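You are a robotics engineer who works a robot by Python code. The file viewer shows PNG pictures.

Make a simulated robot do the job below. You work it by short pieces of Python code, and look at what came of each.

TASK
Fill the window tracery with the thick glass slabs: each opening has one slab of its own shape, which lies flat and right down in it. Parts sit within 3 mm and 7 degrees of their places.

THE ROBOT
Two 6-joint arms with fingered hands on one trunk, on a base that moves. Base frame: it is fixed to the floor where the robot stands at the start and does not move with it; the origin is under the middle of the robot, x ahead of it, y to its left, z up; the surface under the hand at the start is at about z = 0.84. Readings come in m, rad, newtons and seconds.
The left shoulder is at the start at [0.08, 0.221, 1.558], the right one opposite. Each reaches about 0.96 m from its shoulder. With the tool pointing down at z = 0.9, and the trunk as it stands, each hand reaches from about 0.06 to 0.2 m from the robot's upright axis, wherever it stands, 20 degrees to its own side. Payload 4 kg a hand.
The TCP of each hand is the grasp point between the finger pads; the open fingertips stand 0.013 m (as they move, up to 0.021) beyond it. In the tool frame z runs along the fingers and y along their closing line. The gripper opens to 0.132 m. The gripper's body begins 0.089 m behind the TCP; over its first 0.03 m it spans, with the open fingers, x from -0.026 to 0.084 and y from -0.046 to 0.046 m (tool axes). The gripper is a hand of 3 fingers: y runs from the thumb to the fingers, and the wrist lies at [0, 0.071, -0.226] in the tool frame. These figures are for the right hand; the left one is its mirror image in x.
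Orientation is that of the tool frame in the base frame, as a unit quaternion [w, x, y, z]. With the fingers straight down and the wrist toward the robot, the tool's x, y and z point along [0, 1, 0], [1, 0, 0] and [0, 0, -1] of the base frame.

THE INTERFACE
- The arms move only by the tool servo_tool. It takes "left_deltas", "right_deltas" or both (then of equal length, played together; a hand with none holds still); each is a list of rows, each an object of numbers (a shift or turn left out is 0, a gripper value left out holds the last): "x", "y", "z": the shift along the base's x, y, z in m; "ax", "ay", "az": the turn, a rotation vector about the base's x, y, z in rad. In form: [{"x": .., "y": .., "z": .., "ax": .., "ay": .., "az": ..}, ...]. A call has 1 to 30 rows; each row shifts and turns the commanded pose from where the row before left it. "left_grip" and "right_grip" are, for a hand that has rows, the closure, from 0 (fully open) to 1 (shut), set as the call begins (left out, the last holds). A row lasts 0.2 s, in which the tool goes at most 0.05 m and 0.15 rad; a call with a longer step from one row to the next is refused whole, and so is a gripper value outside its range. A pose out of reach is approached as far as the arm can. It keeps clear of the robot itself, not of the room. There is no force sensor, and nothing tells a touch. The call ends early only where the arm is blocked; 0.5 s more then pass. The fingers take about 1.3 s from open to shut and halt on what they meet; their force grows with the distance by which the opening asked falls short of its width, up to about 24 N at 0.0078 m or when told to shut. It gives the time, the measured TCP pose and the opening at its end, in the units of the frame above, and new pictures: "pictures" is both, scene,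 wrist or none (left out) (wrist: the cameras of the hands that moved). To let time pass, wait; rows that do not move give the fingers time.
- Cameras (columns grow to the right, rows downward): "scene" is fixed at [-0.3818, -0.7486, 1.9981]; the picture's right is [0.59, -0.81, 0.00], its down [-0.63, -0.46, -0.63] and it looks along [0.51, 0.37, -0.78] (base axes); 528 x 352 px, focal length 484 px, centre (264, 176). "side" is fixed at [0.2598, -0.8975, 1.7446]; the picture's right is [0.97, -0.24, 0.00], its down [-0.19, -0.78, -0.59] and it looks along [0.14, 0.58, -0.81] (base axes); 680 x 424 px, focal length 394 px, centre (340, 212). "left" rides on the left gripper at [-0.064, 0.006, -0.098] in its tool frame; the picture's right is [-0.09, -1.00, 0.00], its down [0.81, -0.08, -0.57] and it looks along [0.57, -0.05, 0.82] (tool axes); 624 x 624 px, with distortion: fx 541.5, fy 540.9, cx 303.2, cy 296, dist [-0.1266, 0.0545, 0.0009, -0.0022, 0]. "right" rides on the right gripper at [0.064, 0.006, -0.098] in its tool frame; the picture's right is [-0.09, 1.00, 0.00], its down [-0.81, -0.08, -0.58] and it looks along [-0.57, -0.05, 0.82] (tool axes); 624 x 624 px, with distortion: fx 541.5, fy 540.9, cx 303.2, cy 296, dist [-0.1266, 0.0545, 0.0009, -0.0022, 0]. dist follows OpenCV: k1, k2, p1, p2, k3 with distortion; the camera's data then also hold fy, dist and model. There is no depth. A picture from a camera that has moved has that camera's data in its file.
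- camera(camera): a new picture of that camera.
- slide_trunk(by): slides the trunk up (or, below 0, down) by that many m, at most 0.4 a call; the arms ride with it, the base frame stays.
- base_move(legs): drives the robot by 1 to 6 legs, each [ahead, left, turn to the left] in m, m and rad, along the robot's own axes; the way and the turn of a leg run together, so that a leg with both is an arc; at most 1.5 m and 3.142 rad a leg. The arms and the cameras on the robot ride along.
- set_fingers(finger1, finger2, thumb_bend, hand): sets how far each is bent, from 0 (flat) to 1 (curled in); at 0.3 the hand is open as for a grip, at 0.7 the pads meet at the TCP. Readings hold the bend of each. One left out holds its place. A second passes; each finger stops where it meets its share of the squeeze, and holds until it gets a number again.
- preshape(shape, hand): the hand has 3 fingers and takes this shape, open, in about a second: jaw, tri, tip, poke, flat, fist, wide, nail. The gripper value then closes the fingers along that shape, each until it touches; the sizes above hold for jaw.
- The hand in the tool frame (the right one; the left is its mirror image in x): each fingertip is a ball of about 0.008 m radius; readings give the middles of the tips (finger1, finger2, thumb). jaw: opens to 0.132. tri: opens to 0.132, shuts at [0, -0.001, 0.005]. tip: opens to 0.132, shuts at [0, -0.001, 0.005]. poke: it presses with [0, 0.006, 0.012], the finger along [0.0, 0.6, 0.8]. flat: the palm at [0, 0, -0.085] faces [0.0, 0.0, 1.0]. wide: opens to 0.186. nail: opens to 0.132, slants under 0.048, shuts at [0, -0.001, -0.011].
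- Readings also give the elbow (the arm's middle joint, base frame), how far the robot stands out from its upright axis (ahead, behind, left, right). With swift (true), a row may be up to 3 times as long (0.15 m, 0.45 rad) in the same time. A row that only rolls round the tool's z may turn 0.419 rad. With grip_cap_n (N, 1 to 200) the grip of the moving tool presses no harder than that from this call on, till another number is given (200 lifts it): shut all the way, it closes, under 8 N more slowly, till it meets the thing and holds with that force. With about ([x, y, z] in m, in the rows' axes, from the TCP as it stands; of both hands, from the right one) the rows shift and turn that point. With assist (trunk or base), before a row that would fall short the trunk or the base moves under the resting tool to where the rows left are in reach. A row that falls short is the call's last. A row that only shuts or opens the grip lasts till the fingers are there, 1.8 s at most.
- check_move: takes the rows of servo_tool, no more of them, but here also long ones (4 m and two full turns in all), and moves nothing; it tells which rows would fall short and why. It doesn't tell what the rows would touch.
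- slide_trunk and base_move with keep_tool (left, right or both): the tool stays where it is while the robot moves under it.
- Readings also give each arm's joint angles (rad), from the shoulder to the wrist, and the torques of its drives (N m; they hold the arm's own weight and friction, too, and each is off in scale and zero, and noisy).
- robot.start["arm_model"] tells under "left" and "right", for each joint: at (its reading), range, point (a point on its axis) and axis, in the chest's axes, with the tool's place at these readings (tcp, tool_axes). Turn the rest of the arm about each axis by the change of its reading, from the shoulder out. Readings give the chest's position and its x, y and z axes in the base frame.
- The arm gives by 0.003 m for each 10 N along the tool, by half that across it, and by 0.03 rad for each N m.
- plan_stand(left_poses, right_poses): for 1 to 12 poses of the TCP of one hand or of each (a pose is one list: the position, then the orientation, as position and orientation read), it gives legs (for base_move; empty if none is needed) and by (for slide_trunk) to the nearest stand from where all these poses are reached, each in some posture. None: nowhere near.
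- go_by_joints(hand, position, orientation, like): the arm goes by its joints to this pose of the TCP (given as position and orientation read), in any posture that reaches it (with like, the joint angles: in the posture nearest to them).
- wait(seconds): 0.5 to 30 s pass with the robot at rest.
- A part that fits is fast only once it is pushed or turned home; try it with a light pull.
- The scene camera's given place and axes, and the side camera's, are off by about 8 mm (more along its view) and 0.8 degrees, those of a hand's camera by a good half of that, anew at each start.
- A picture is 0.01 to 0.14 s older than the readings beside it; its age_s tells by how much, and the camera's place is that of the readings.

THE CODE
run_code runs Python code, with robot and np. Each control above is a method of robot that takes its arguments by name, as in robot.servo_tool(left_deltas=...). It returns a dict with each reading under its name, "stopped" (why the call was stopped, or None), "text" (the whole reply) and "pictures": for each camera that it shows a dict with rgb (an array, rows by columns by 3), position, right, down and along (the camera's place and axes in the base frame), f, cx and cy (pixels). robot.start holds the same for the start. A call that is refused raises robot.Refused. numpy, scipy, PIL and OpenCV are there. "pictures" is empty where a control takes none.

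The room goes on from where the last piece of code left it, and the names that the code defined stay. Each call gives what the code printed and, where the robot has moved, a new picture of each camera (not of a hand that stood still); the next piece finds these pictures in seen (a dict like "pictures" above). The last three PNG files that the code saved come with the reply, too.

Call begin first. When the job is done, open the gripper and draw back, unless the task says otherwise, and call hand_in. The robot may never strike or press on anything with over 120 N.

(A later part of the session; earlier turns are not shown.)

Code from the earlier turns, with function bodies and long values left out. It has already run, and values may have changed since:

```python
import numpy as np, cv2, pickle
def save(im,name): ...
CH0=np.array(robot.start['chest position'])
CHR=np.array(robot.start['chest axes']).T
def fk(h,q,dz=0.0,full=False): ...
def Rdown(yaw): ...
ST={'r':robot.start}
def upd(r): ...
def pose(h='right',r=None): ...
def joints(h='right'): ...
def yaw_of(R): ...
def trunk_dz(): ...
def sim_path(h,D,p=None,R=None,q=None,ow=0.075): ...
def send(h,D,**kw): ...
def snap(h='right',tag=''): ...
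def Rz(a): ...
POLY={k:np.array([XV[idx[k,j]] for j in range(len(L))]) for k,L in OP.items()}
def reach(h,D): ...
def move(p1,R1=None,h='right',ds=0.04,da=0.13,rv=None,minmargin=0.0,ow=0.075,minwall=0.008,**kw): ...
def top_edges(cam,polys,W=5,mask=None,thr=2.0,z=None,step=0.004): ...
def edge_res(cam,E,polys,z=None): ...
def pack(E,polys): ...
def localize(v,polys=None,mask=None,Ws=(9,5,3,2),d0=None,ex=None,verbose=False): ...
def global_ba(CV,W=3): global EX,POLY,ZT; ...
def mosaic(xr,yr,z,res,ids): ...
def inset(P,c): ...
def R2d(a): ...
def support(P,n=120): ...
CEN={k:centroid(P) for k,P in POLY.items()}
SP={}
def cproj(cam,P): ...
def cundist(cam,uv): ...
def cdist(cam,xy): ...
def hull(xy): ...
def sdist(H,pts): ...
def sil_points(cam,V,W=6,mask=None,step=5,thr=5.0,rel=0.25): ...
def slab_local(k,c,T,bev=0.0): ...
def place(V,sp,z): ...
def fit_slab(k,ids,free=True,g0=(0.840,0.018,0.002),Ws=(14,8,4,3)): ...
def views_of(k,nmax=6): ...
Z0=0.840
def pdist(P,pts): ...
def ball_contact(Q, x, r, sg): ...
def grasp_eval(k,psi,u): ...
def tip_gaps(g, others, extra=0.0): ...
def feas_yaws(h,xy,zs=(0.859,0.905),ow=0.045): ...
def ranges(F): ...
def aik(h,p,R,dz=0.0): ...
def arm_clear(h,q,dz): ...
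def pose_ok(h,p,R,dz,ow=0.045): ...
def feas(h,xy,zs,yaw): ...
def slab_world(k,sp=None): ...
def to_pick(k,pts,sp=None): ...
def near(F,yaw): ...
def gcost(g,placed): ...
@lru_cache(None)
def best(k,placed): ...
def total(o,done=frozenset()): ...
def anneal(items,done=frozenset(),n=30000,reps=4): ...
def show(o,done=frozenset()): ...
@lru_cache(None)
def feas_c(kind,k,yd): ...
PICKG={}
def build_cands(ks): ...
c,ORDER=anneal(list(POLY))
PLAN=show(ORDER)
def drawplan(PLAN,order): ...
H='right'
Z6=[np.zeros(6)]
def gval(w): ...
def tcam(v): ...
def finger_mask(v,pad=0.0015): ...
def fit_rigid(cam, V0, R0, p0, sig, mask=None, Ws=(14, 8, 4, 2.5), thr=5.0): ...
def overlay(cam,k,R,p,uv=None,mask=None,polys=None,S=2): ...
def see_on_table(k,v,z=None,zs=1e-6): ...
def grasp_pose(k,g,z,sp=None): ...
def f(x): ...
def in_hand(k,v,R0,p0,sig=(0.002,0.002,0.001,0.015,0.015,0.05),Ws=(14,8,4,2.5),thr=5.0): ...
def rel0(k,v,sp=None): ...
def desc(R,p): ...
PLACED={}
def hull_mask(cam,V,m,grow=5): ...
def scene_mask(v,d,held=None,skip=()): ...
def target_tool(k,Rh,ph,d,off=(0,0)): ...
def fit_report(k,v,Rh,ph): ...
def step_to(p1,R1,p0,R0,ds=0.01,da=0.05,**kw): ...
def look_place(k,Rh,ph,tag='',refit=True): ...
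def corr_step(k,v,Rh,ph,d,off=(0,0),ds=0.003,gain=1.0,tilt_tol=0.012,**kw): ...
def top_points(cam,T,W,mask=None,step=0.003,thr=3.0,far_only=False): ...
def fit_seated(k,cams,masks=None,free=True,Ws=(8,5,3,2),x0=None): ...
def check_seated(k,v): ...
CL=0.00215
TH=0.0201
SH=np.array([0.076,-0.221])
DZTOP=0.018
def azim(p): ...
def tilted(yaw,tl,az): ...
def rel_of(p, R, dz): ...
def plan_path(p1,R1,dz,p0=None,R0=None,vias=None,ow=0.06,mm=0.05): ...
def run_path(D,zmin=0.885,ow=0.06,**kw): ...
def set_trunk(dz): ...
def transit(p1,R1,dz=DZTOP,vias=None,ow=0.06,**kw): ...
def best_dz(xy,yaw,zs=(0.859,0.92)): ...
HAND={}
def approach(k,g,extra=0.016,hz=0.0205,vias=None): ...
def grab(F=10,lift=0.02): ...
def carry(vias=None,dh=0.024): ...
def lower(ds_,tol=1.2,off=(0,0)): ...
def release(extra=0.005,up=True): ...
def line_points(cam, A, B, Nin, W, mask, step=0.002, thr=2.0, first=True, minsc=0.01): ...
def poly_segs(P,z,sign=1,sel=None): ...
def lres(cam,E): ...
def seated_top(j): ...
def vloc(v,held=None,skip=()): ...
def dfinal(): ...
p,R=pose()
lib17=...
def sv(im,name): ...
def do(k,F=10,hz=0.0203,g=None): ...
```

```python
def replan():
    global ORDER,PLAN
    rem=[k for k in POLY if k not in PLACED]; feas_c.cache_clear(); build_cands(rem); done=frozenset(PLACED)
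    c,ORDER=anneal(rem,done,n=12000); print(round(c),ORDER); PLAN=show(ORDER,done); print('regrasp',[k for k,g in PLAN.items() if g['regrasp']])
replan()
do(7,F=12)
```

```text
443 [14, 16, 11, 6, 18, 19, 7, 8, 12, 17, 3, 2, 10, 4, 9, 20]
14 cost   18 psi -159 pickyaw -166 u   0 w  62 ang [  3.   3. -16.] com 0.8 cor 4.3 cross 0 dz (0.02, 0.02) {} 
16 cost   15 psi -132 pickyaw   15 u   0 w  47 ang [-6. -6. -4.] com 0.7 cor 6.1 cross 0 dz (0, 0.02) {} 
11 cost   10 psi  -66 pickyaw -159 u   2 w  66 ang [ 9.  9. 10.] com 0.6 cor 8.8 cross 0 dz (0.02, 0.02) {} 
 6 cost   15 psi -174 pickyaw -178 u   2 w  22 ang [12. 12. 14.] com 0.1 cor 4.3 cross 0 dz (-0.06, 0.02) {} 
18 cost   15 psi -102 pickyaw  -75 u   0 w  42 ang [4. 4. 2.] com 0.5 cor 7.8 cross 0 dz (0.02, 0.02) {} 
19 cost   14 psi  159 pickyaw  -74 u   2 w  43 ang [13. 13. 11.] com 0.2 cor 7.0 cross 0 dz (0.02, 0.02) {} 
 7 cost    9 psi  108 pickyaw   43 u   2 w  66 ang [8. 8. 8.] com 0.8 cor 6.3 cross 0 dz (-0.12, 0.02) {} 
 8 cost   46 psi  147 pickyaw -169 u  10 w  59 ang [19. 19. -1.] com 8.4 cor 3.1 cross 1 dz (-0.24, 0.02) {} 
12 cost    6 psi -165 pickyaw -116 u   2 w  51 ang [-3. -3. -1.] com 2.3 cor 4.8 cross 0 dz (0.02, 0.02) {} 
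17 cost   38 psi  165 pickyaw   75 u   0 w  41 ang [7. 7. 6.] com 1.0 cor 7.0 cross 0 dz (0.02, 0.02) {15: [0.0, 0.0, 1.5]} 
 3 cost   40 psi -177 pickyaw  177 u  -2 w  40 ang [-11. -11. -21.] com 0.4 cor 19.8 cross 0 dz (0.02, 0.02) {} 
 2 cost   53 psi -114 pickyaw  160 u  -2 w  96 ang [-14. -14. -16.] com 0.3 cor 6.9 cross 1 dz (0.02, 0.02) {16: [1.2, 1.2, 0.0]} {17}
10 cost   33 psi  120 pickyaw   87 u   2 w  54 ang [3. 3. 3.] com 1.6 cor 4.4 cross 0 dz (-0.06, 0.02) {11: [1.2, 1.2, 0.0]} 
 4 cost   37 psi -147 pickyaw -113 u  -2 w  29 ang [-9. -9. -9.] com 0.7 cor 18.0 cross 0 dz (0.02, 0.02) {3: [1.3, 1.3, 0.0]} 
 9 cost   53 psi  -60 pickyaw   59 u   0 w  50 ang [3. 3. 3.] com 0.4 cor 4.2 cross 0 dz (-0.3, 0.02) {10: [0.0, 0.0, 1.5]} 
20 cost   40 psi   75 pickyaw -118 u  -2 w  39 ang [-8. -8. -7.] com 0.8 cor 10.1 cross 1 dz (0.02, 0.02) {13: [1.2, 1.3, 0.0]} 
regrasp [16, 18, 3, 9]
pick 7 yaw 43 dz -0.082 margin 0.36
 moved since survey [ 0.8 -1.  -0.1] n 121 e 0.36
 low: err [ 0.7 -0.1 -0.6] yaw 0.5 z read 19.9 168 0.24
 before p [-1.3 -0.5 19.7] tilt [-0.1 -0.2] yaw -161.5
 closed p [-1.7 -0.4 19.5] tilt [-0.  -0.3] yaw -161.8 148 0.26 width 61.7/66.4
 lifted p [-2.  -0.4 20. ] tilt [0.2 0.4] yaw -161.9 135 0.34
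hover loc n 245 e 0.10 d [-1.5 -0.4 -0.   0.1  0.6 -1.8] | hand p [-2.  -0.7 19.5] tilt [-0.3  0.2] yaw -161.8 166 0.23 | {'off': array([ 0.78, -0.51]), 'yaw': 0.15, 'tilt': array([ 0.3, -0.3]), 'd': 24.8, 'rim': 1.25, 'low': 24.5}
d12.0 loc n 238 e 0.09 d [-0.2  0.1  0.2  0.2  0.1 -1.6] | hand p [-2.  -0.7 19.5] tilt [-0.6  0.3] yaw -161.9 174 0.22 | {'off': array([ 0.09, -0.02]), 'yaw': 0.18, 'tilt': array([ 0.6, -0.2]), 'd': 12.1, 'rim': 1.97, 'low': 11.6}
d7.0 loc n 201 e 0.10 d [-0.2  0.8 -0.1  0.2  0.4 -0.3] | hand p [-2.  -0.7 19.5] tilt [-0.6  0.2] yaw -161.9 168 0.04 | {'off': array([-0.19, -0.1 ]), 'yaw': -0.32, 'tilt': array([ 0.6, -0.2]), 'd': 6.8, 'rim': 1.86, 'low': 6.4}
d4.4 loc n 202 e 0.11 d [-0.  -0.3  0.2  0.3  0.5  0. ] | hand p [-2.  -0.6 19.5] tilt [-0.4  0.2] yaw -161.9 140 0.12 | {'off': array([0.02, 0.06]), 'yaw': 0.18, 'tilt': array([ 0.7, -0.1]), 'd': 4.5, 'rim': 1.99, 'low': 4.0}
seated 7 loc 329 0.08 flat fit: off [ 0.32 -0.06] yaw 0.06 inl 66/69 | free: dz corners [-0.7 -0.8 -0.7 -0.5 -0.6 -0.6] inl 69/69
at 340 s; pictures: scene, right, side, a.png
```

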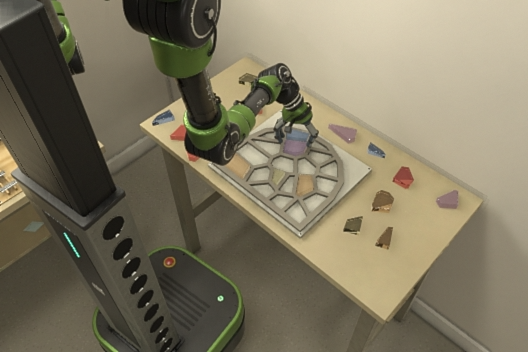

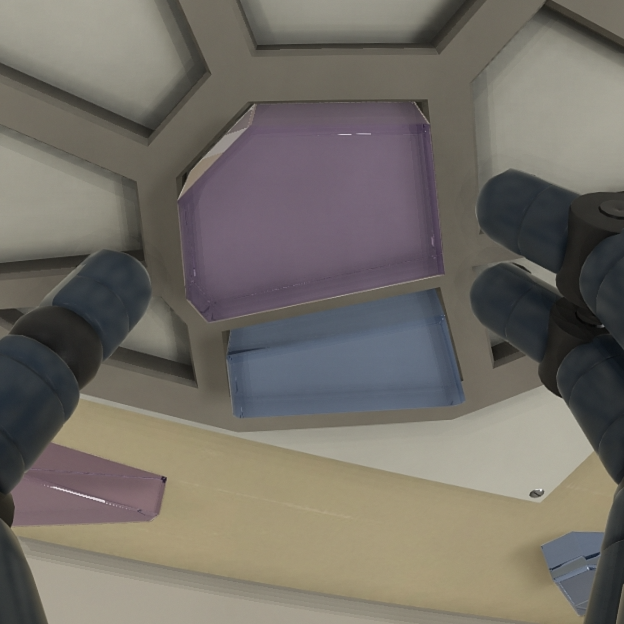

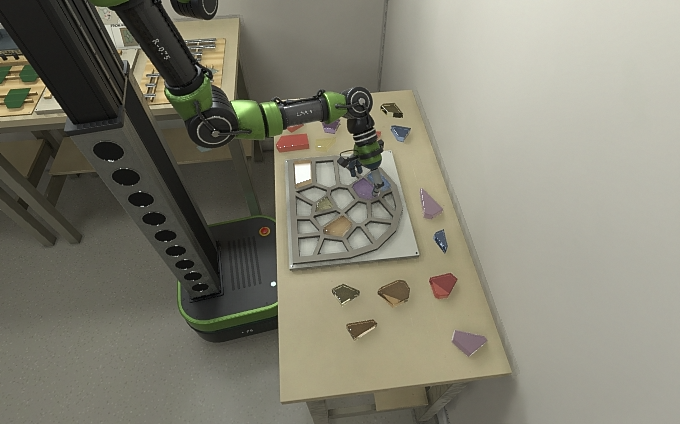

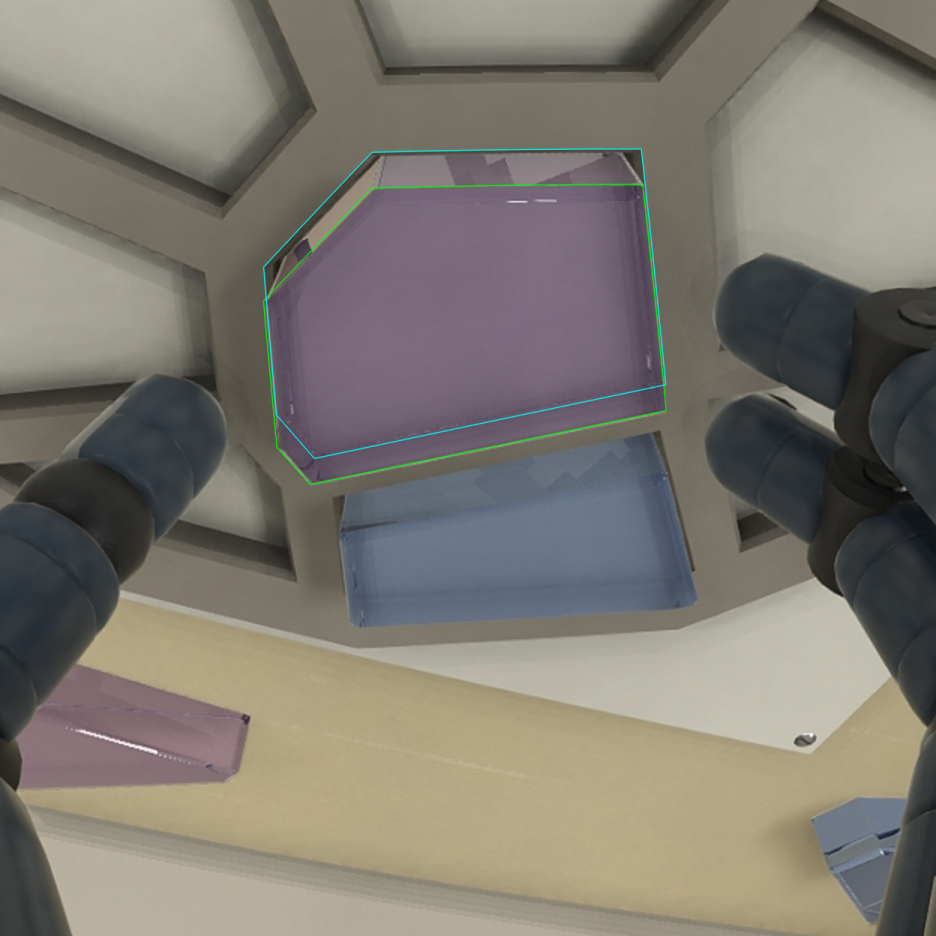

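```python
g=PLAN[14]; print({j:(d*1e3).round(1) for j,d in tip_gaps(g,{j:seated_top(j) for j in PLACED},0.003).items() if d.min()<0.01})
approach(14,g,hz=0.0203); grab(F=9); sv(HAND['im'],'a.png')
```

```text
{}
pick 14 yaw -166 dz 0.018 margin 0.70
 moved since survey [-0.5  0.4 -0.3] n 113 e 0.27
 low: err [ 0.8 -0.6  0.8] yaw 0.1 z read 19.6 121 0.26
 low: err [0.2 0.3 0.5] yaw 0.1 z read 19.9 125 0.26
 before p [ 0.2  4.9 20.8] tilt [-0.2  0.1] yaw -68.9
 closed p [ 0.5  4.8 20.1] tilt [0.1 0.5] yaw -68.1 117 0.41 width 57.5/61.9
 lifted p [-0.1  4.6 20.5] tilt [1.6 1.5] yaw -67.8 134 0.24
at 363 s; pictures: scene, right, side, a.png
```

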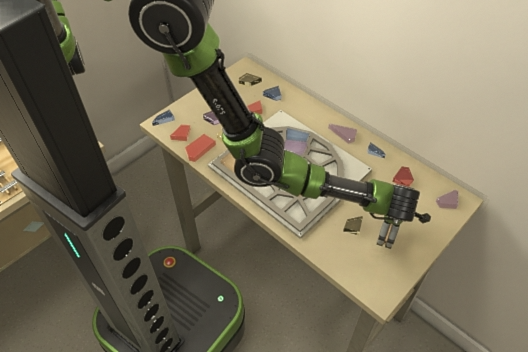

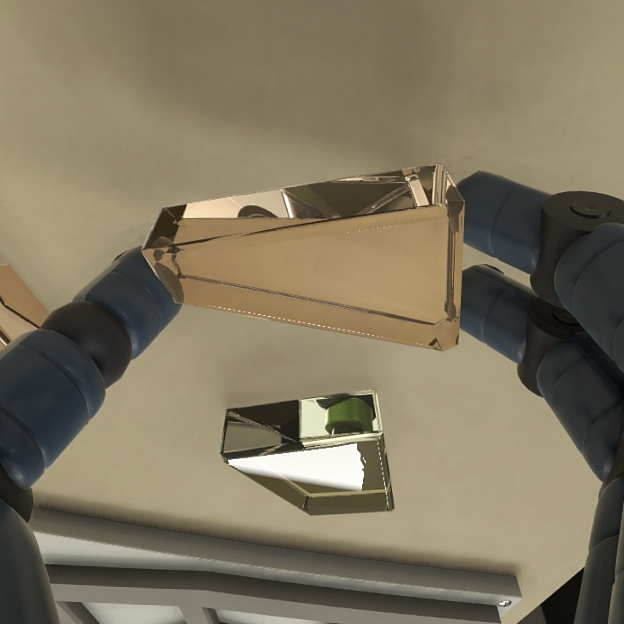

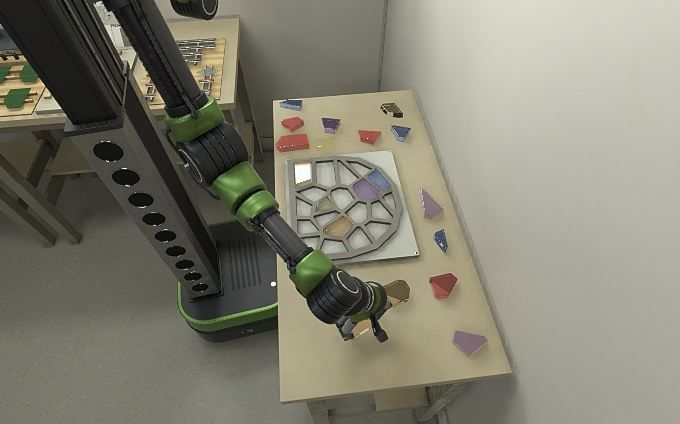

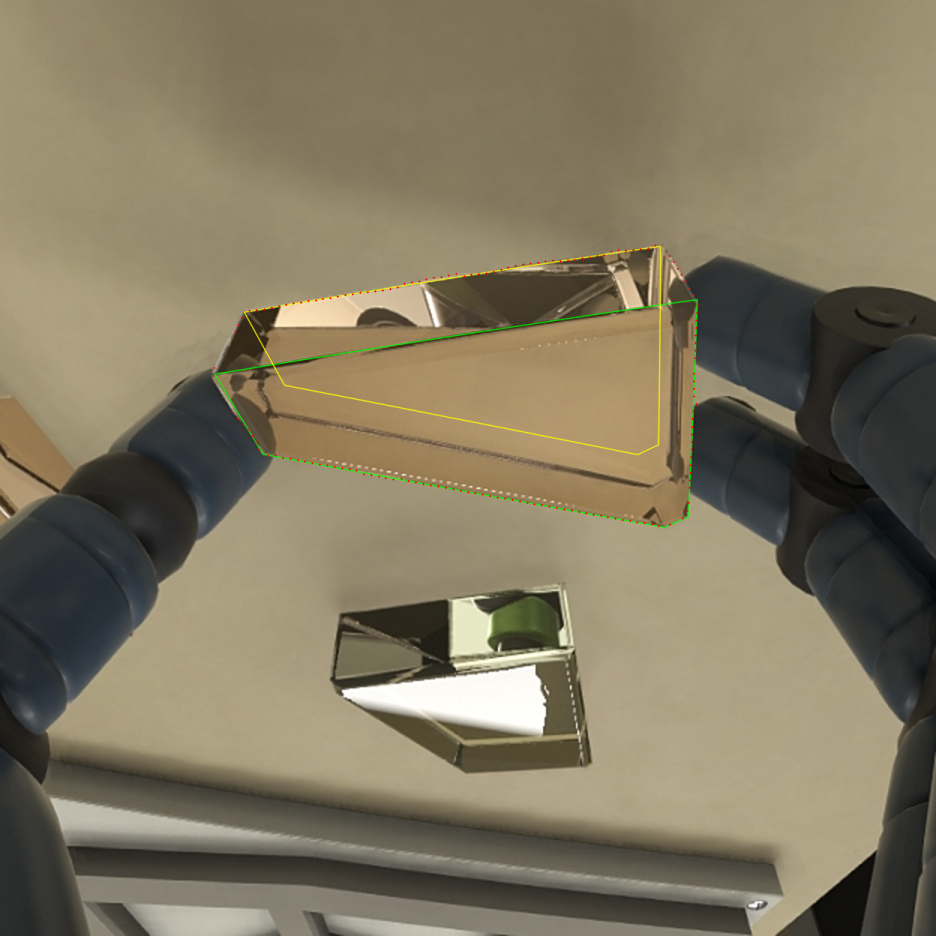

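```python
carry(); lower([0.012,0.007,dfinal()]); release()
```

```text
hover loc n 581 e 0.10 d [ 0.1 -0.7 -0.1  0.9  2.4  1.2] | hand p [ 0.5  4.3 19.9] tilt [1.7 2. ] yaw -67.4 113 0.43 | {'off': array([ 0.4 , -0.32]), 'yaw': -0.33, 'tilt': array([-0.3, -0.1]), 'd': 23.2, 'rim': 1.47, 'low': 23.0}
d12.0 loc n 487 e 0.08 d [ 0.1 -0.8 -1.3 -0.2  0.4  0.1] | hand p [ 0.7  4.3 19.8] tilt [1.3 1.6] yaw -67.5 138 0.22 | {'off': array([-0.91,  0.87]), 'yaw': 0.23, 'tilt': array([-0.1,  0.5]), 'd': 12.2, 'rim': 0.94, 'low': 12.1}
d12.0 loc n 469 e 0.07 d [-0.5 -0.5 -1.2  0.9  0.4 -2.1] | hand p [ 0.7  4.4 19.8] tilt [1.  1.3] yaw -67.6 138 0.21 | {'off': array([-0.06, -0.06]), 'yaw': -0.16, 'tilt': array([0.2, 0.8]), 'd': 11.7, 'rim': 2.02, 'low': 11.4}
d7.0 loc n 436 e 0.08 d [ 0.4 -0.1  0.3 -0.1  0.5 -0.9] | hand p [ 0.7  4.4 19.8] tilt [1.  1.1] yaw -67.7 127 0.12 | {'off': array([ 0.41, -0.2 ]), 'yaw': 0.34, 'tilt': array([-0.3, -0.2]), 'd': 6.9, 'rim': 1.63, 'low': 6.7}
d4.0 loc n 425 e 0.08 d [-0.1 -0.8  0.3  0.2  0.1 -0.1] | hand p [ 0.3  4.5 20.2] tilt [1.3 1.4] yaw -67.6 126 0.21 | {'off': array([ 0.08, -0.64]), 'yaw': -0.15, 'tilt': array([-0.3, -0.1]), 'd': 4.2, 'rim': 1.44, 'low': 4.1}
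seated 14 loc 668 0.08 flat fit: off [-0.21 -1.03] yaw -0.78 inl 56/57 | free: dz corners [-1.2 -1.2 -0.9 -0.8 -0.7] inl 56/57
at 379 s; pictures: scene, right, side, a.png
```

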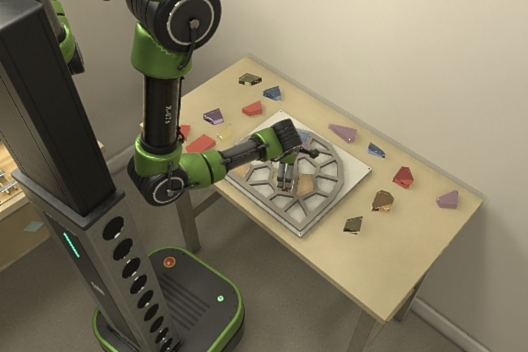

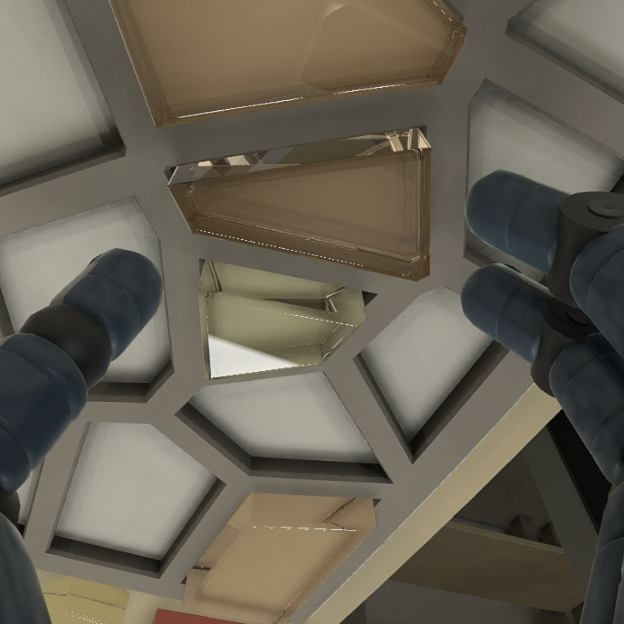

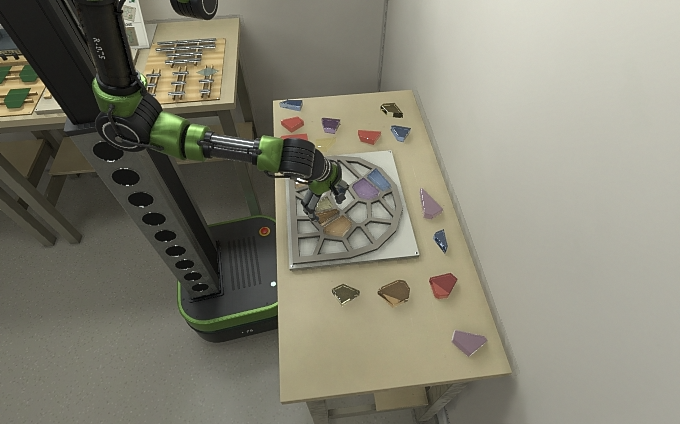

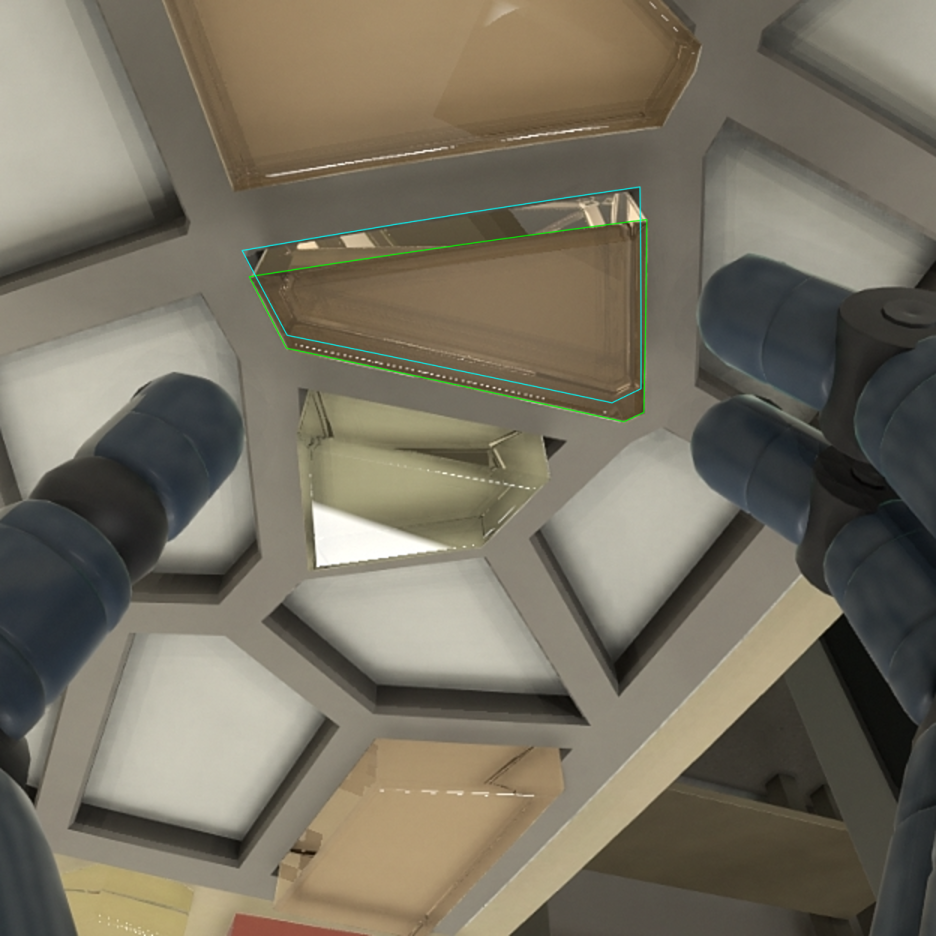

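```python
def gaps(g): return {j:(d*1e3).round(1) for j,d in tip_gaps(g,{j:seated_top(j) for j in PLACED},0.0).items() if d.min()<0.012}
print(gaps(PLAN[11])); do(11,F=12)
```

```text
{}
pick 11 yaw -159 dz 0.018 margin 0.64
 moved since survey [-0.5  0.6 -0.2] n 148 e 0.21
 low: err [ 1.  -0.1  1.3] yaw 0.1 z read 20.6 173 0.25
 low: err [ 0.1  0.3 -0.3] yaw 0.1 z read 18.8 161 0.25
 before p [-1.9  2.9 20. ] tilt [0.3 0.2] yaw 24.1
 closed p [-1.9  3.2 19.3] tilt [-0.4 -0. ] yaw 23.9 160 0.27 width 61.4/65.7
 lifted p [-1.8  3.2 19.3] tilt [-0.8 -0. ] yaw 23.8 165 0.23
hover loc n 604 e 0.08 d [-0.2  0.1 -0.6  0.5 -0.5 -0.1] | hand p [-2.   3.2 19.4] tilt [-0.4  0.1] yaw 23.9 155 0.25 | {'off': array([ 0.94, -1.41]), 'yaw': -0.01, 'tilt': array([ 0.5, -0. ]), 'd': 23.3, 'rim': 0.46, 'low': 23.0}
d12.0 loc n 583 e 0.07 d [ 0.3  0.5 -0.4  0.3 -1.3 -0.7] | hand p [-1.9  3.2 19.4] tilt [-0.8 -0.2] yaw 23.8 152 0.24 | {'off': array([-0.14,  0.72]), 'yaw': 0.07, 'tilt': array([0.1, 0.1]), 'd': 12.8, 'rim': 1.41, 'low': 12.7}
d7.0 loc n 536 e 0.09 d [ 0.6  0.1 -0.2 -1.1  1.6 -0.2] | hand p [-1.9  3.3 19.3] tilt [-0.3 -0.5] yaw 23.9 136 0.29 | {'off': array([ 0.15, -0.44]), 'yaw': 0.06, 'tilt': array([0.1, 0.1]), 'd': 6.7, 'rim': 1.66, 'low': 6.6}
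d4.5 loc n 512 e 0.11 d [ 0.3  0.1 -0.3 -0.9  1.  -0.3] | hand p [-1.9  3.2 19.4] tilt [-0.9 -0. ] yaw 23.8 147 0.31 | {'off': array([-0.37,  0.42]), 'yaw': 0.05, 'tilt': array([0.1, 0.1]), 'd': 4.8, 'rim': 1.63, 'low': 4.8}
seated 11 loc 680 0.08 flat fit: off [-0.36  0.79] yaw 0.46 inl 65/67 | free: dz corners [-0.8 -0.7 -0.6 -0.5 -0.5 -0.6 -0.7] inl 67/67
at 409 s; pictures: scene, right, side, a.png
```

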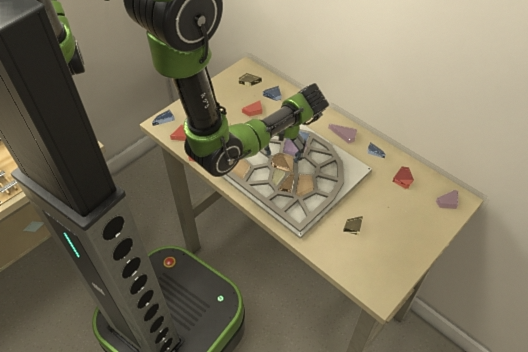

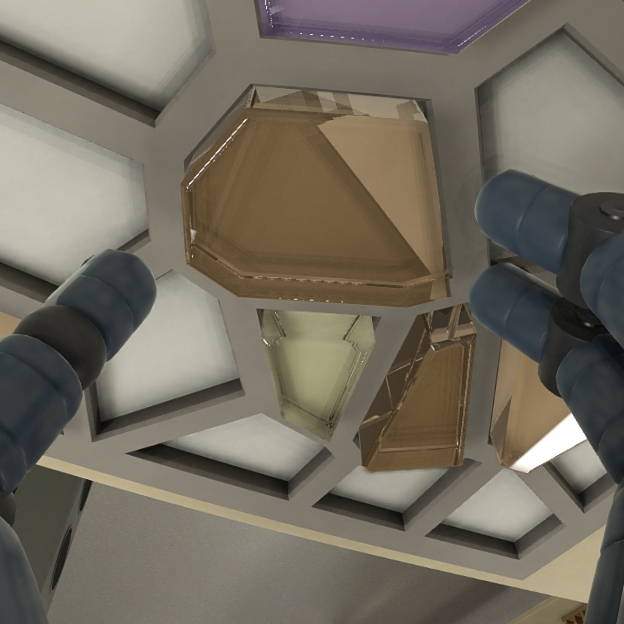

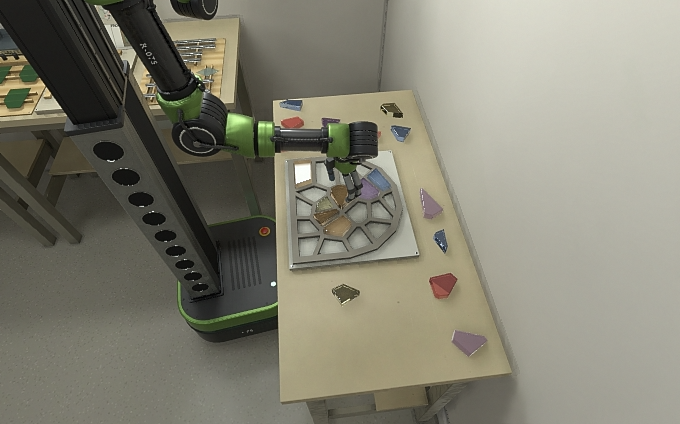

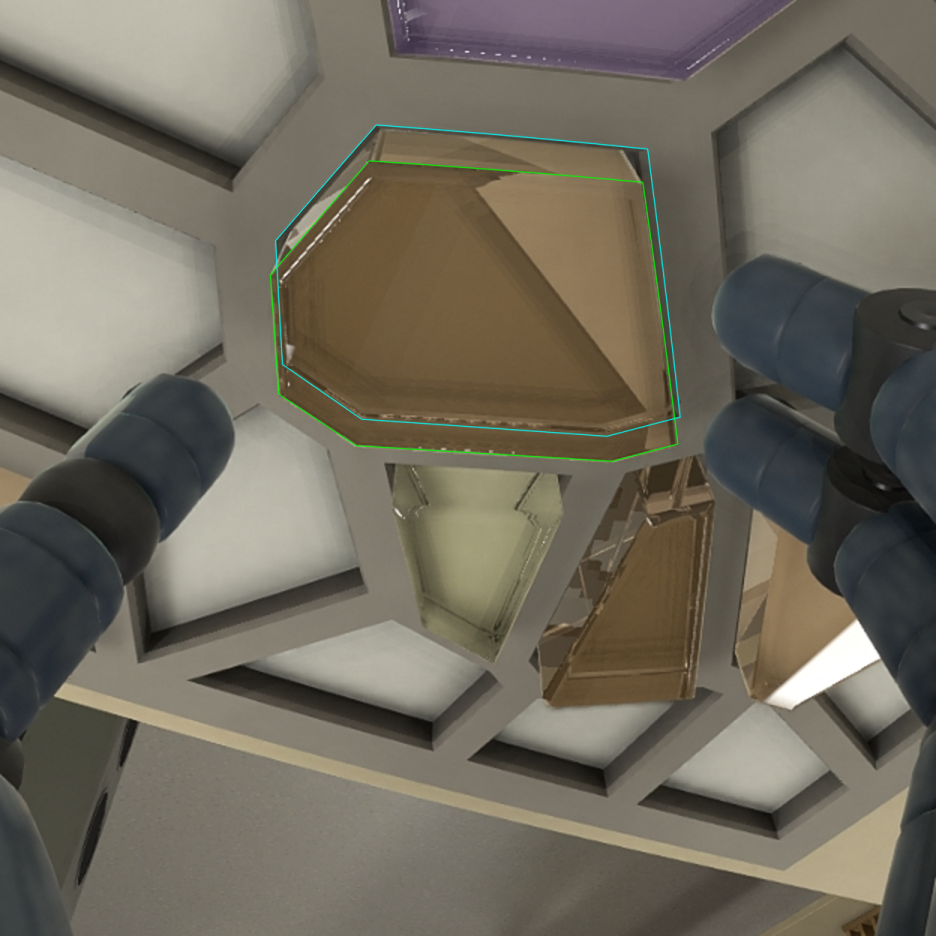

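```python
lib19=r'''
def side_of(xy,yaw):
    q=aik(H,np.r_[xy,0.9],Rdown(yaw),DZTOP); return 0 if q is None else np.sign(q[6])
def stage_yaw(k,g1,g2,xy):
    bst=None; s0=np.sign(joints()[6]); s3=side_of(CEN[k],g2['psi'])
    for th in np.radians(np.arange(-180,180,5)):
        m=min(pose_ok(H,np.r_[xy,z],Rdown(g['psi']+th),DZTOP)[0] for z in(0.859,0.92) for g in(g1,g2))
        if m<0.08: continue
        s1,s2=side_of(xy,g1['psi']+th),side_of(xy,g2['psi']+th)
        sc=min(m,0.3)-0.3*(s0!=s1)-0.05*(s1!=s2)-0.3*(s2!=s3)
        if bst is None or sc>bst[0]: bst=(sc,th,m)
    return bst
def put_down(xy,th):
    k=HAND['k']; g=HAND['g']; Rh,ph=HAND['R'],HAND['p']; ow=g['w']/2+0.012
    R=Rz(th)@Rh.T; p=np.r_[xy,Z0]-R@ph
    transit(np.r_[p[:2],0.92],R,ow=ow); move(p+[0,0,0.012],R,ds=0.015,ow=ow)
    v=snap(); Rh,ph,n,e,uv=fit_rigid(tcam(v),slab_local(k,CL,TH),Rh,ph,(0.002,0.002,0.0008,0.02,0.02,0.04),None,(12,8,4,2)); print(' in hand',desc(Rh,ph),n)
    R=Rz(th)@Rh.T; p=np.r_[xy,Z0]-R@ph; move(p+[0,0,0.004],R,ds=0.004,ow=ow); move(p-[0,0,0.0003],R,ds=0.0015,ow=ow)
    send(H,Z6*3,right_grip=gval(g['w']+0.014)); p,R=pose(); step_to(p+[0,0,0.032],R,p,R,ds=0.01)
    SP[k]=np.r_[xy,th]; v=snap(tag='staged%d'%k); sp,z,n,e,im=see_on_table(k,v,zs=0.0007); print(' staged',((sp-SP[k])*[1e3,1e3,57.3]).round(1),n,'%.2f'%e); SP[k]=sp; HAND.clear(); return im
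def stage(k,g1,g2,xy,F=10,hz=0.018):
    approach(k,g1,hz=hz); grab(F=F); b=stage_yaw(k,g1,g2,np.array(xy)); print(' stage yaw %.0f margin %.2f'%(np.degrees(b[1]),b[2])); return put_down(np.array(xy),b[1])
'''
open('lib19.py','w').write(lib19); exec(lib19)
g1=PICKG[18]; print(np.degrees(g1['psi']),np.degrees(g1['ang']),g1['com'],gaps(PLAN[18]))
sv(stage(18,g1,PLAN[18],(0.38,-0.57),F=9),'b.png'); do(18,F=9)
```

```text
9.0 [14.7531 14.7531 16.6955] 0.0003173158165552797 {14: array([31.3, 51.7, 11.5])}
pick 18 yaw 36 dz 0.018 margin 0.29
 moved since survey [ 0.8 -2.3  0.1] n 113 e 0.21
 low: err [ 1.7 -1.4  0.8] yaw -0.1 z read 18.1 133 0.22
 low: err [-0.3  0.1  0.1] yaw -0.1 z read 17.1 129 0.22
 before p [-2.3  1.7 18.1] tilt [0.2 0.1] yaw 98.9
 closed p [-2.6 -0.2 17.9] tilt [-0.  0.] yaw 99.8 138 0.17 width 39.3/42.4
 lifted p [-2.5 -0.2 17.6] tilt [0.3 0.2] yaw 99.9 113 0.24
 stage yaw -5 margin 0.13
 in hand p [-2.6 -0.2 17.6] tilt [0.3 0.2] yaw 99.9 135
 staged [-1.3  0.7  0.3] 117 0.23
pick 18 yaw -107 dz 0.018 margin 0.16
 moved since survey [ 0.7  1.7 -0.2] n 120 e 0.23
 low: err [-0.6  2.2  0.8] yaw 0.1 z read 19.9 141 0.24
 low: err [-0.5 -0.9  0.2] yaw 0.1 z read 19.3 142 0.25
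 before p [-0.5  0.8 20.5] tilt [ 0.3 -0.3] yaw -11.9
 closed p [-0.6  1.2 20. ] tilt [0.5 0.2] yaw -11.6 133 0.25 width 37.5/41.9
 lifted p [-0.7  1.1 20.3] tilt [1.6 0.6] yaw -11.3 122 0.23
hover loc n 145 e 0.11 d [ 1.1 -0.   0.6  0.3 -0.8  0. ] | hand p [-0.5  1.1 20.1] tilt [1.4 0.2] yaw -11.4 121 0.26 | {'off': array([ 1.18, -0.38]), 'yaw': 0.19, 'tilt': array([0. , 0.3]), 'd': 24.9, 'rim': 0.86, 'low': 24.7}
d12.0 loc n 119 e 0.11 d [ 0.1 -0.2  0.1  0.3 -0.   0.1] | hand p [-0.3  0.9 19.2] tilt [1.3 0.3] yaw -11.5 128 0.17 | {'off': array([0.5, 0. ]), 'yaw': 0.22, 'tilt': array([-0.2,  0.2]), 'd': 13.3, 'rim': 1.58, 'low': 13.1}
d7.0 loc n 131 e 0.08 d [ 0.5 -0.   0.1  0.2  0.3 -1. ] | hand p [-0.5  1.  20.5] tilt [0.8 0.4] yaw -11.4 126 0.23 | {'off': array([-0.29,  0.07]), 'yaw': -0.27, 'tilt': array([-0.1,  0.3]), 'd': 6.2, 'rim': 1.76, 'low': 6.0}
d3.8 loc n 118 e 0.11 d [ 0.7  0.4 -0.1  0.2  0.  -0.6] | hand p [-0.6  1.  20.5] tilt [0.8 0.4] yaw -11.4 124 0.22 | {'off': array([-0.16,  0.02]), 'yaw': -0.31, 'tilt': array([0. , 0.4]), 'd': 5.1, 'rim': 1.88, 'low': 5.0}
seated 18 loc 205 0.09 flat fit: off [-0.3   0.66] yaw -0.96 inl 51/55 | free: dz corners [ 0.6  0.6  0.2 -0.1  0.1] inl 53/56
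at 479 s; pictures: scene, right, side, b.png, a.png
```

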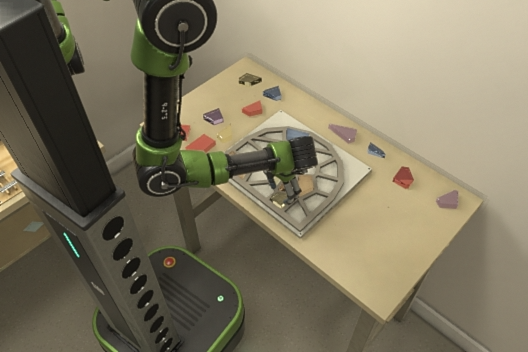

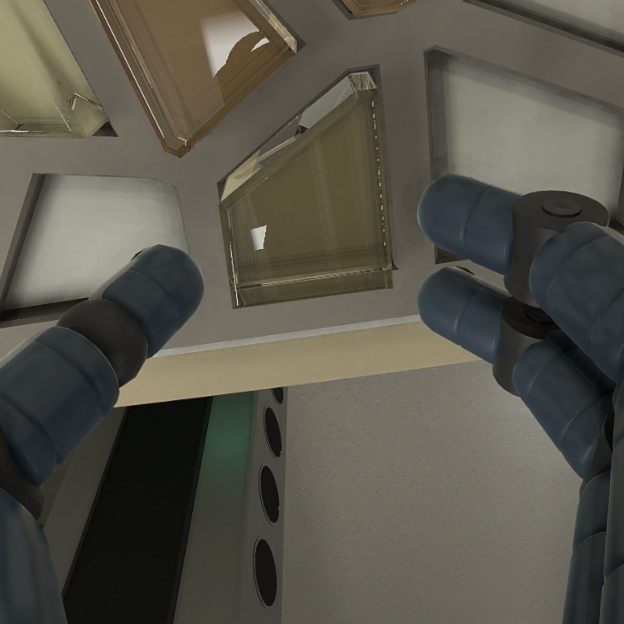

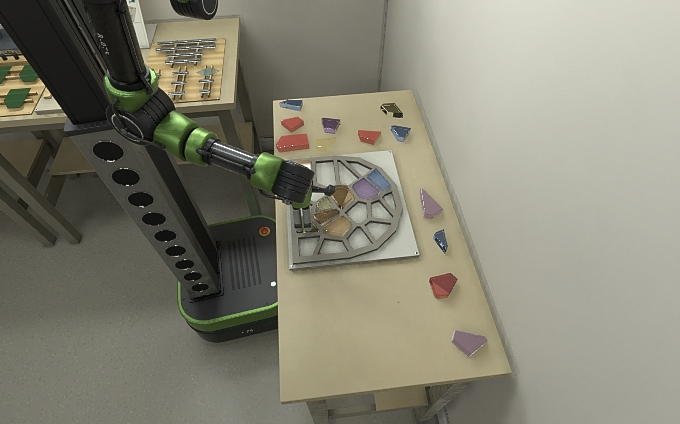

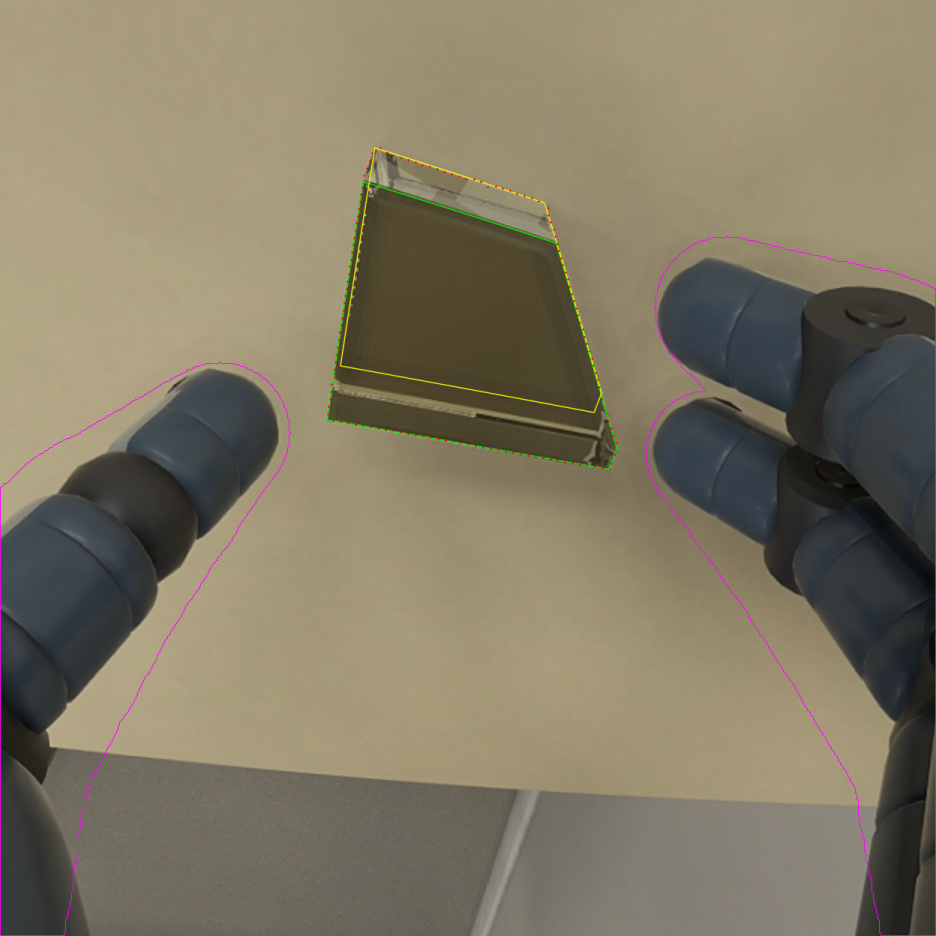

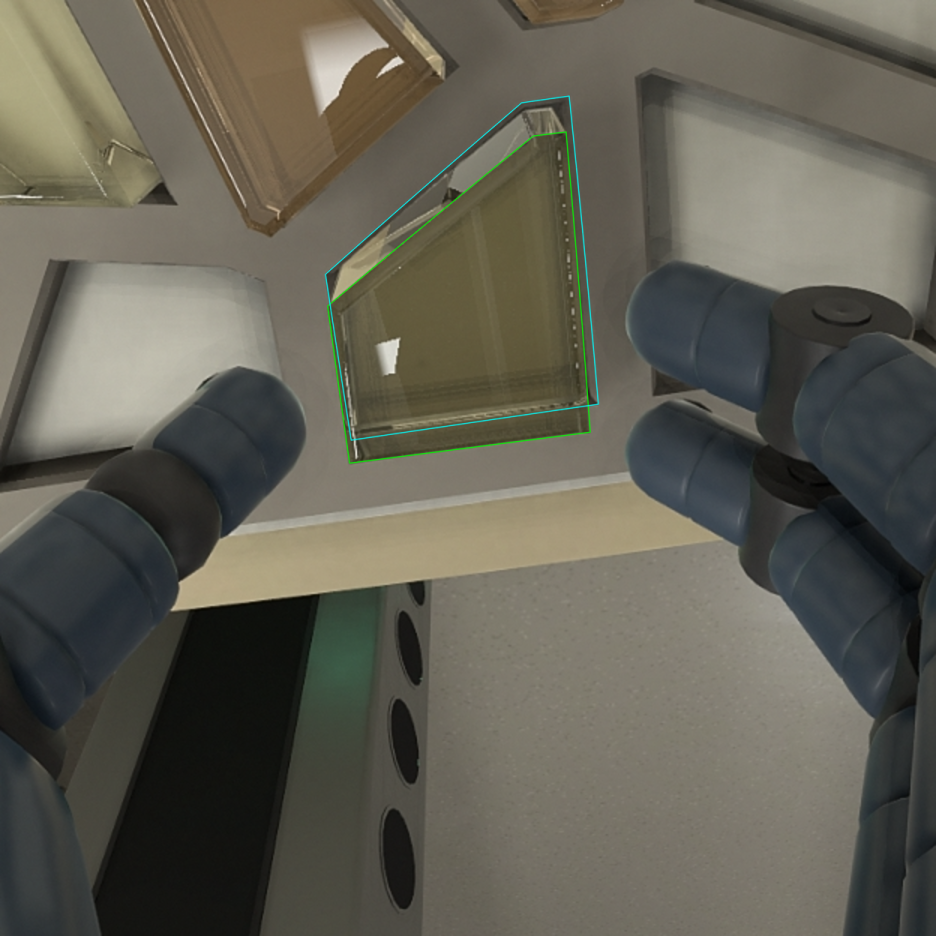

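```python
g=PLAN[19]; print(gaps(g),[pose_ok(H,np.r_[g['c'],z],Rdown(g['psi']),DZTOP) for z in(0.875,0.92)])
do(19,F=10)
```

```text
{} [(np.float64(0.2807122786076306), np.float64(0.3770349991129409), array([ 0.6239, -0.4716,  0.    ,  1.782 ,  0.275 , -0.647 ,  2.7213])), (np.float64(0.2331797353890961), np.float64(0.3770349991129409), array([ 0.6239, -0.5081,  0.    ,  1.94  ,  0.2388, -0.7644,  2.7688]))]
pick 19 yaw -74 dz 0.018 margin 0.81
 moved since survey [-1.1 -0.4 -0. ] n 137 e 0.23
 low: err [ 0.6 -0.5  1.1] yaw -0.1 z read 20.5 146 0.47
 low: err [-0.4  0.1  0.1] yaw -0.1 z read 19.2 145 0.27
 before p [-2.4 -1.1 20.4] tilt [0.1 0.1] yaw -111.1
 closed p [-2.5 -1.5 19.7] tilt [0.2 0. ] yaw -110.5 152 0.25 width 39.7/43.1
 lifted p [-2.9 -1.7 20.3] tilt [0.9 0.4] yaw -110.6 153 0.23
Traceback (most recent call last):
  File "code52", line 3, in <module>
    do(19,F=10)
    ~~^^^^^^^^^
  File "code46", line 5, in do
    approach(k,g or PLAN[k],hz=hz); grab(F=F); carry(); lower([0.012,0.007,dfinal()]); release()
                                               ~~~~~^^
Exception: right hand would fall short: row 19, 20, 21, 22, 23 (row 19: the arm would meet the robot's body; short by 0.015 m and 0.087 rad; no clear posture reaches the last pose from here; it does with the base 0.071 m ahead and 0.071 to the left; it does with the tool turned by [-0.244, 0.087, 0.0] rad about the base axes; with assist the robot looks for a place from which the rows are in reach)
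right fingertips at the last pose, as now bent (base frame): [[0.27, -0.357, 0.915], [0.273, -0.333, 0.915], [0.323, -0.364, 0.916]]
at 497 s; pictures: scene, right, side
```

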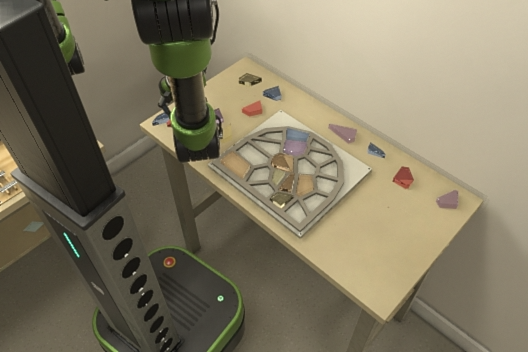

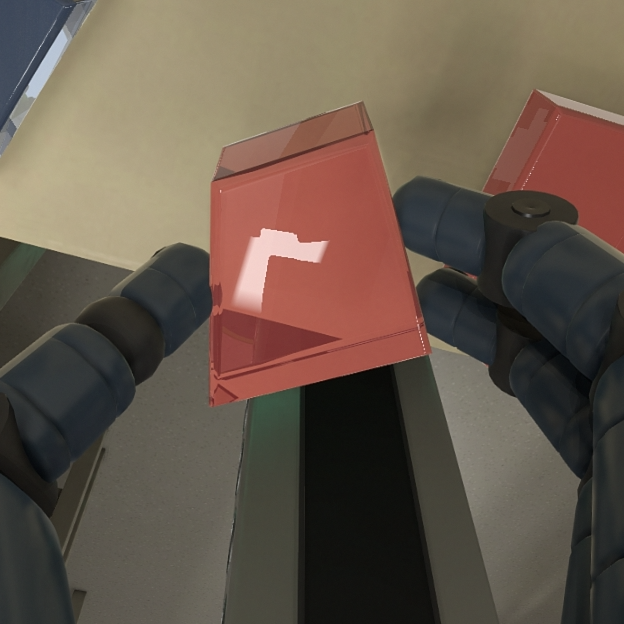

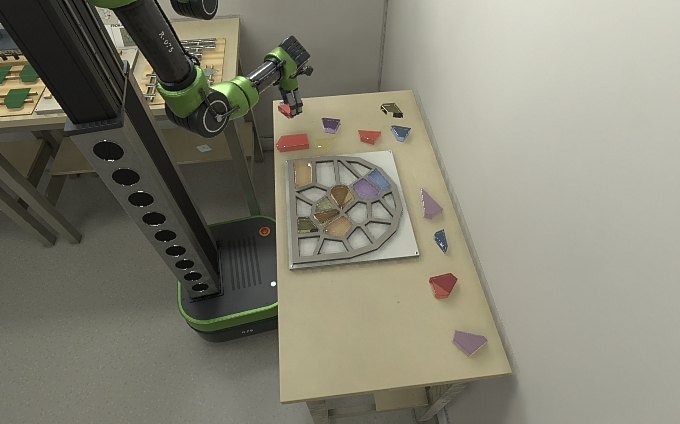

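```python
def rebase():
    global CH0,CHR,SH
    r=ST['r']; CH0=np.r_[r['chest position'][:2],CH0[2]]; U,S_,Vt=np.linalg.svd(np.array(r['chest axes']).T); CHR=U@Vt; SH=(CH0+CHR@np.array([0.074,-0.2208,0]))[:2]
    feas_c.cache_clear(); print('base',r['robot x, y, heading'],'fk err',(fk(H,joints(),trunk_dz())[0]-pose()[0])*1e3)
transit([0.50,-0.30,0.92],Rdown(np.radians(-150)),ow=0.035)
r=upd(robot.base_move(legs=[[-0.08,0,0]])); rebase(); print(pose()[0],r['stopped'])
pt,Rt=target_tool(19,HAND['R'],HAND['p'],0.003)
D,tl=plan_path(np.r_[pt[:2],0.92],Rt,trunk_dz()); D+=[np.r_[0,0,pt[2]-0.92,0,0,0]]; print(sim_path(H,D),reach(H,D))
```

```text
base [-0.0803, 0.0002, 0.004] fk err [-3.5112 -1.0825  1.5638]
[ 0.4247 -0.2992  0.9186] None
{'margin': np.float64(-0.05), 'wall': np.float64(0.25), 'zmin': np.float64(0.863), 'jump': np.float64(0.16), 'q': array([ 0.4252, -0.2933,  0.    ,  1.6558,  0.0477, -0.6725,  3.0431])} (True, 'every row is in reach\nright fingertips at the last pose, as now bent (base frame): [[0.264, -0.357, 0.871], [0.268, -0.333, 0.871], [0.318, -0.364, 0.872]]')
at 503 s; pictures: scene, right, left, side
```

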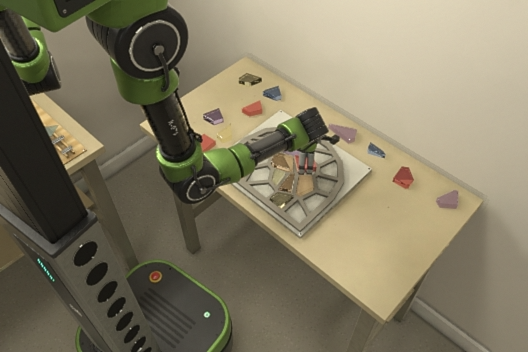

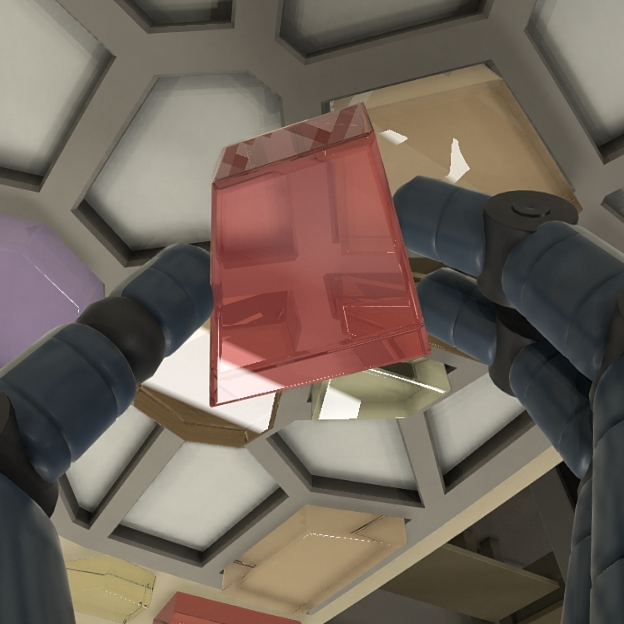

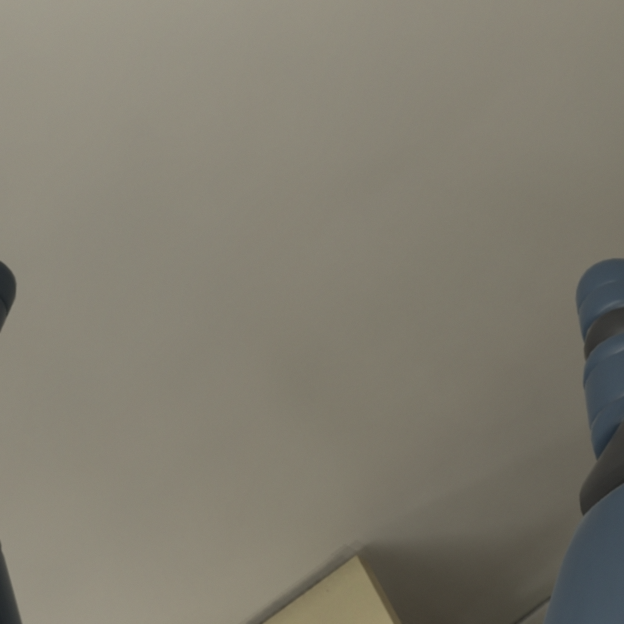

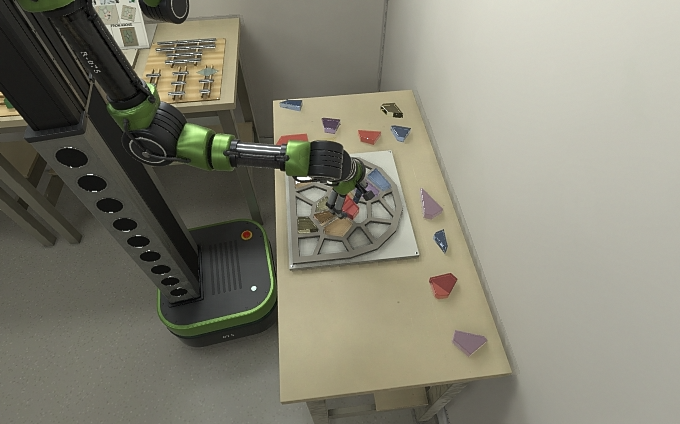

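```python
r=upd(robot.base_move(legs=[[0.035,0,0]])); rebase(); print(pose()[0],r['stopped'])
v=snap(); Rh,ph,n,e,uv=fit_rigid(tcam(v),slab_local(19,CL,TH),HAND['R'],HAND['p'],(0.001,0.001,0.0006,0.015,0.015,0.03),None,(8,5,3,2)); print(desc(Rh,ph),n,e); print(vloc(v,(19,Rh,ph))[2:4],v['d']*1e3)
pt,Rt=target_tool(19,HAND['R'],HAND['p'],0.003)
D,tl=plan_path(np.r_[pt[:2],0.92],Rt,trunk_dz()); D+=[np.r_[0,0,pt[2]-0.92,0,0,0]]; print(sim_path(H,D),reach(H,D))
```

```text
base [-0.046, -0.0003, -0.0] fk err [-2.7756  0.8222  2.9441]
[ 0.4556 -0.3002  0.9202] None
p [-2.8 -1.8 20.5] tilt [-0.1 -0. ] yaw -110.4 125 0.24637847425156423
(725, 0.06710437165984313) [-0.1378 -1.2993 -0.3617  0.449   0.2349 -0.0167]
{'margin': np.float64(0.043), 'wall': np.float64(0.221), 'zmin': np.float64(0.863), 'jump': np.float64(0.16), 'q': array([ 0.4903, -0.365 ,  0.    ,  1.7068,  0.1155, -0.6585,  2.9382])} (True, 'every row is in reach\nright fingertips at the last pose, as now bent (base frame): [[0.266, -0.358, 0.871], [0.27, -0.334, 0.869], [0.32, -0.365, 0.871]]')
at 505 s; pictures: scene, right, left, side
```

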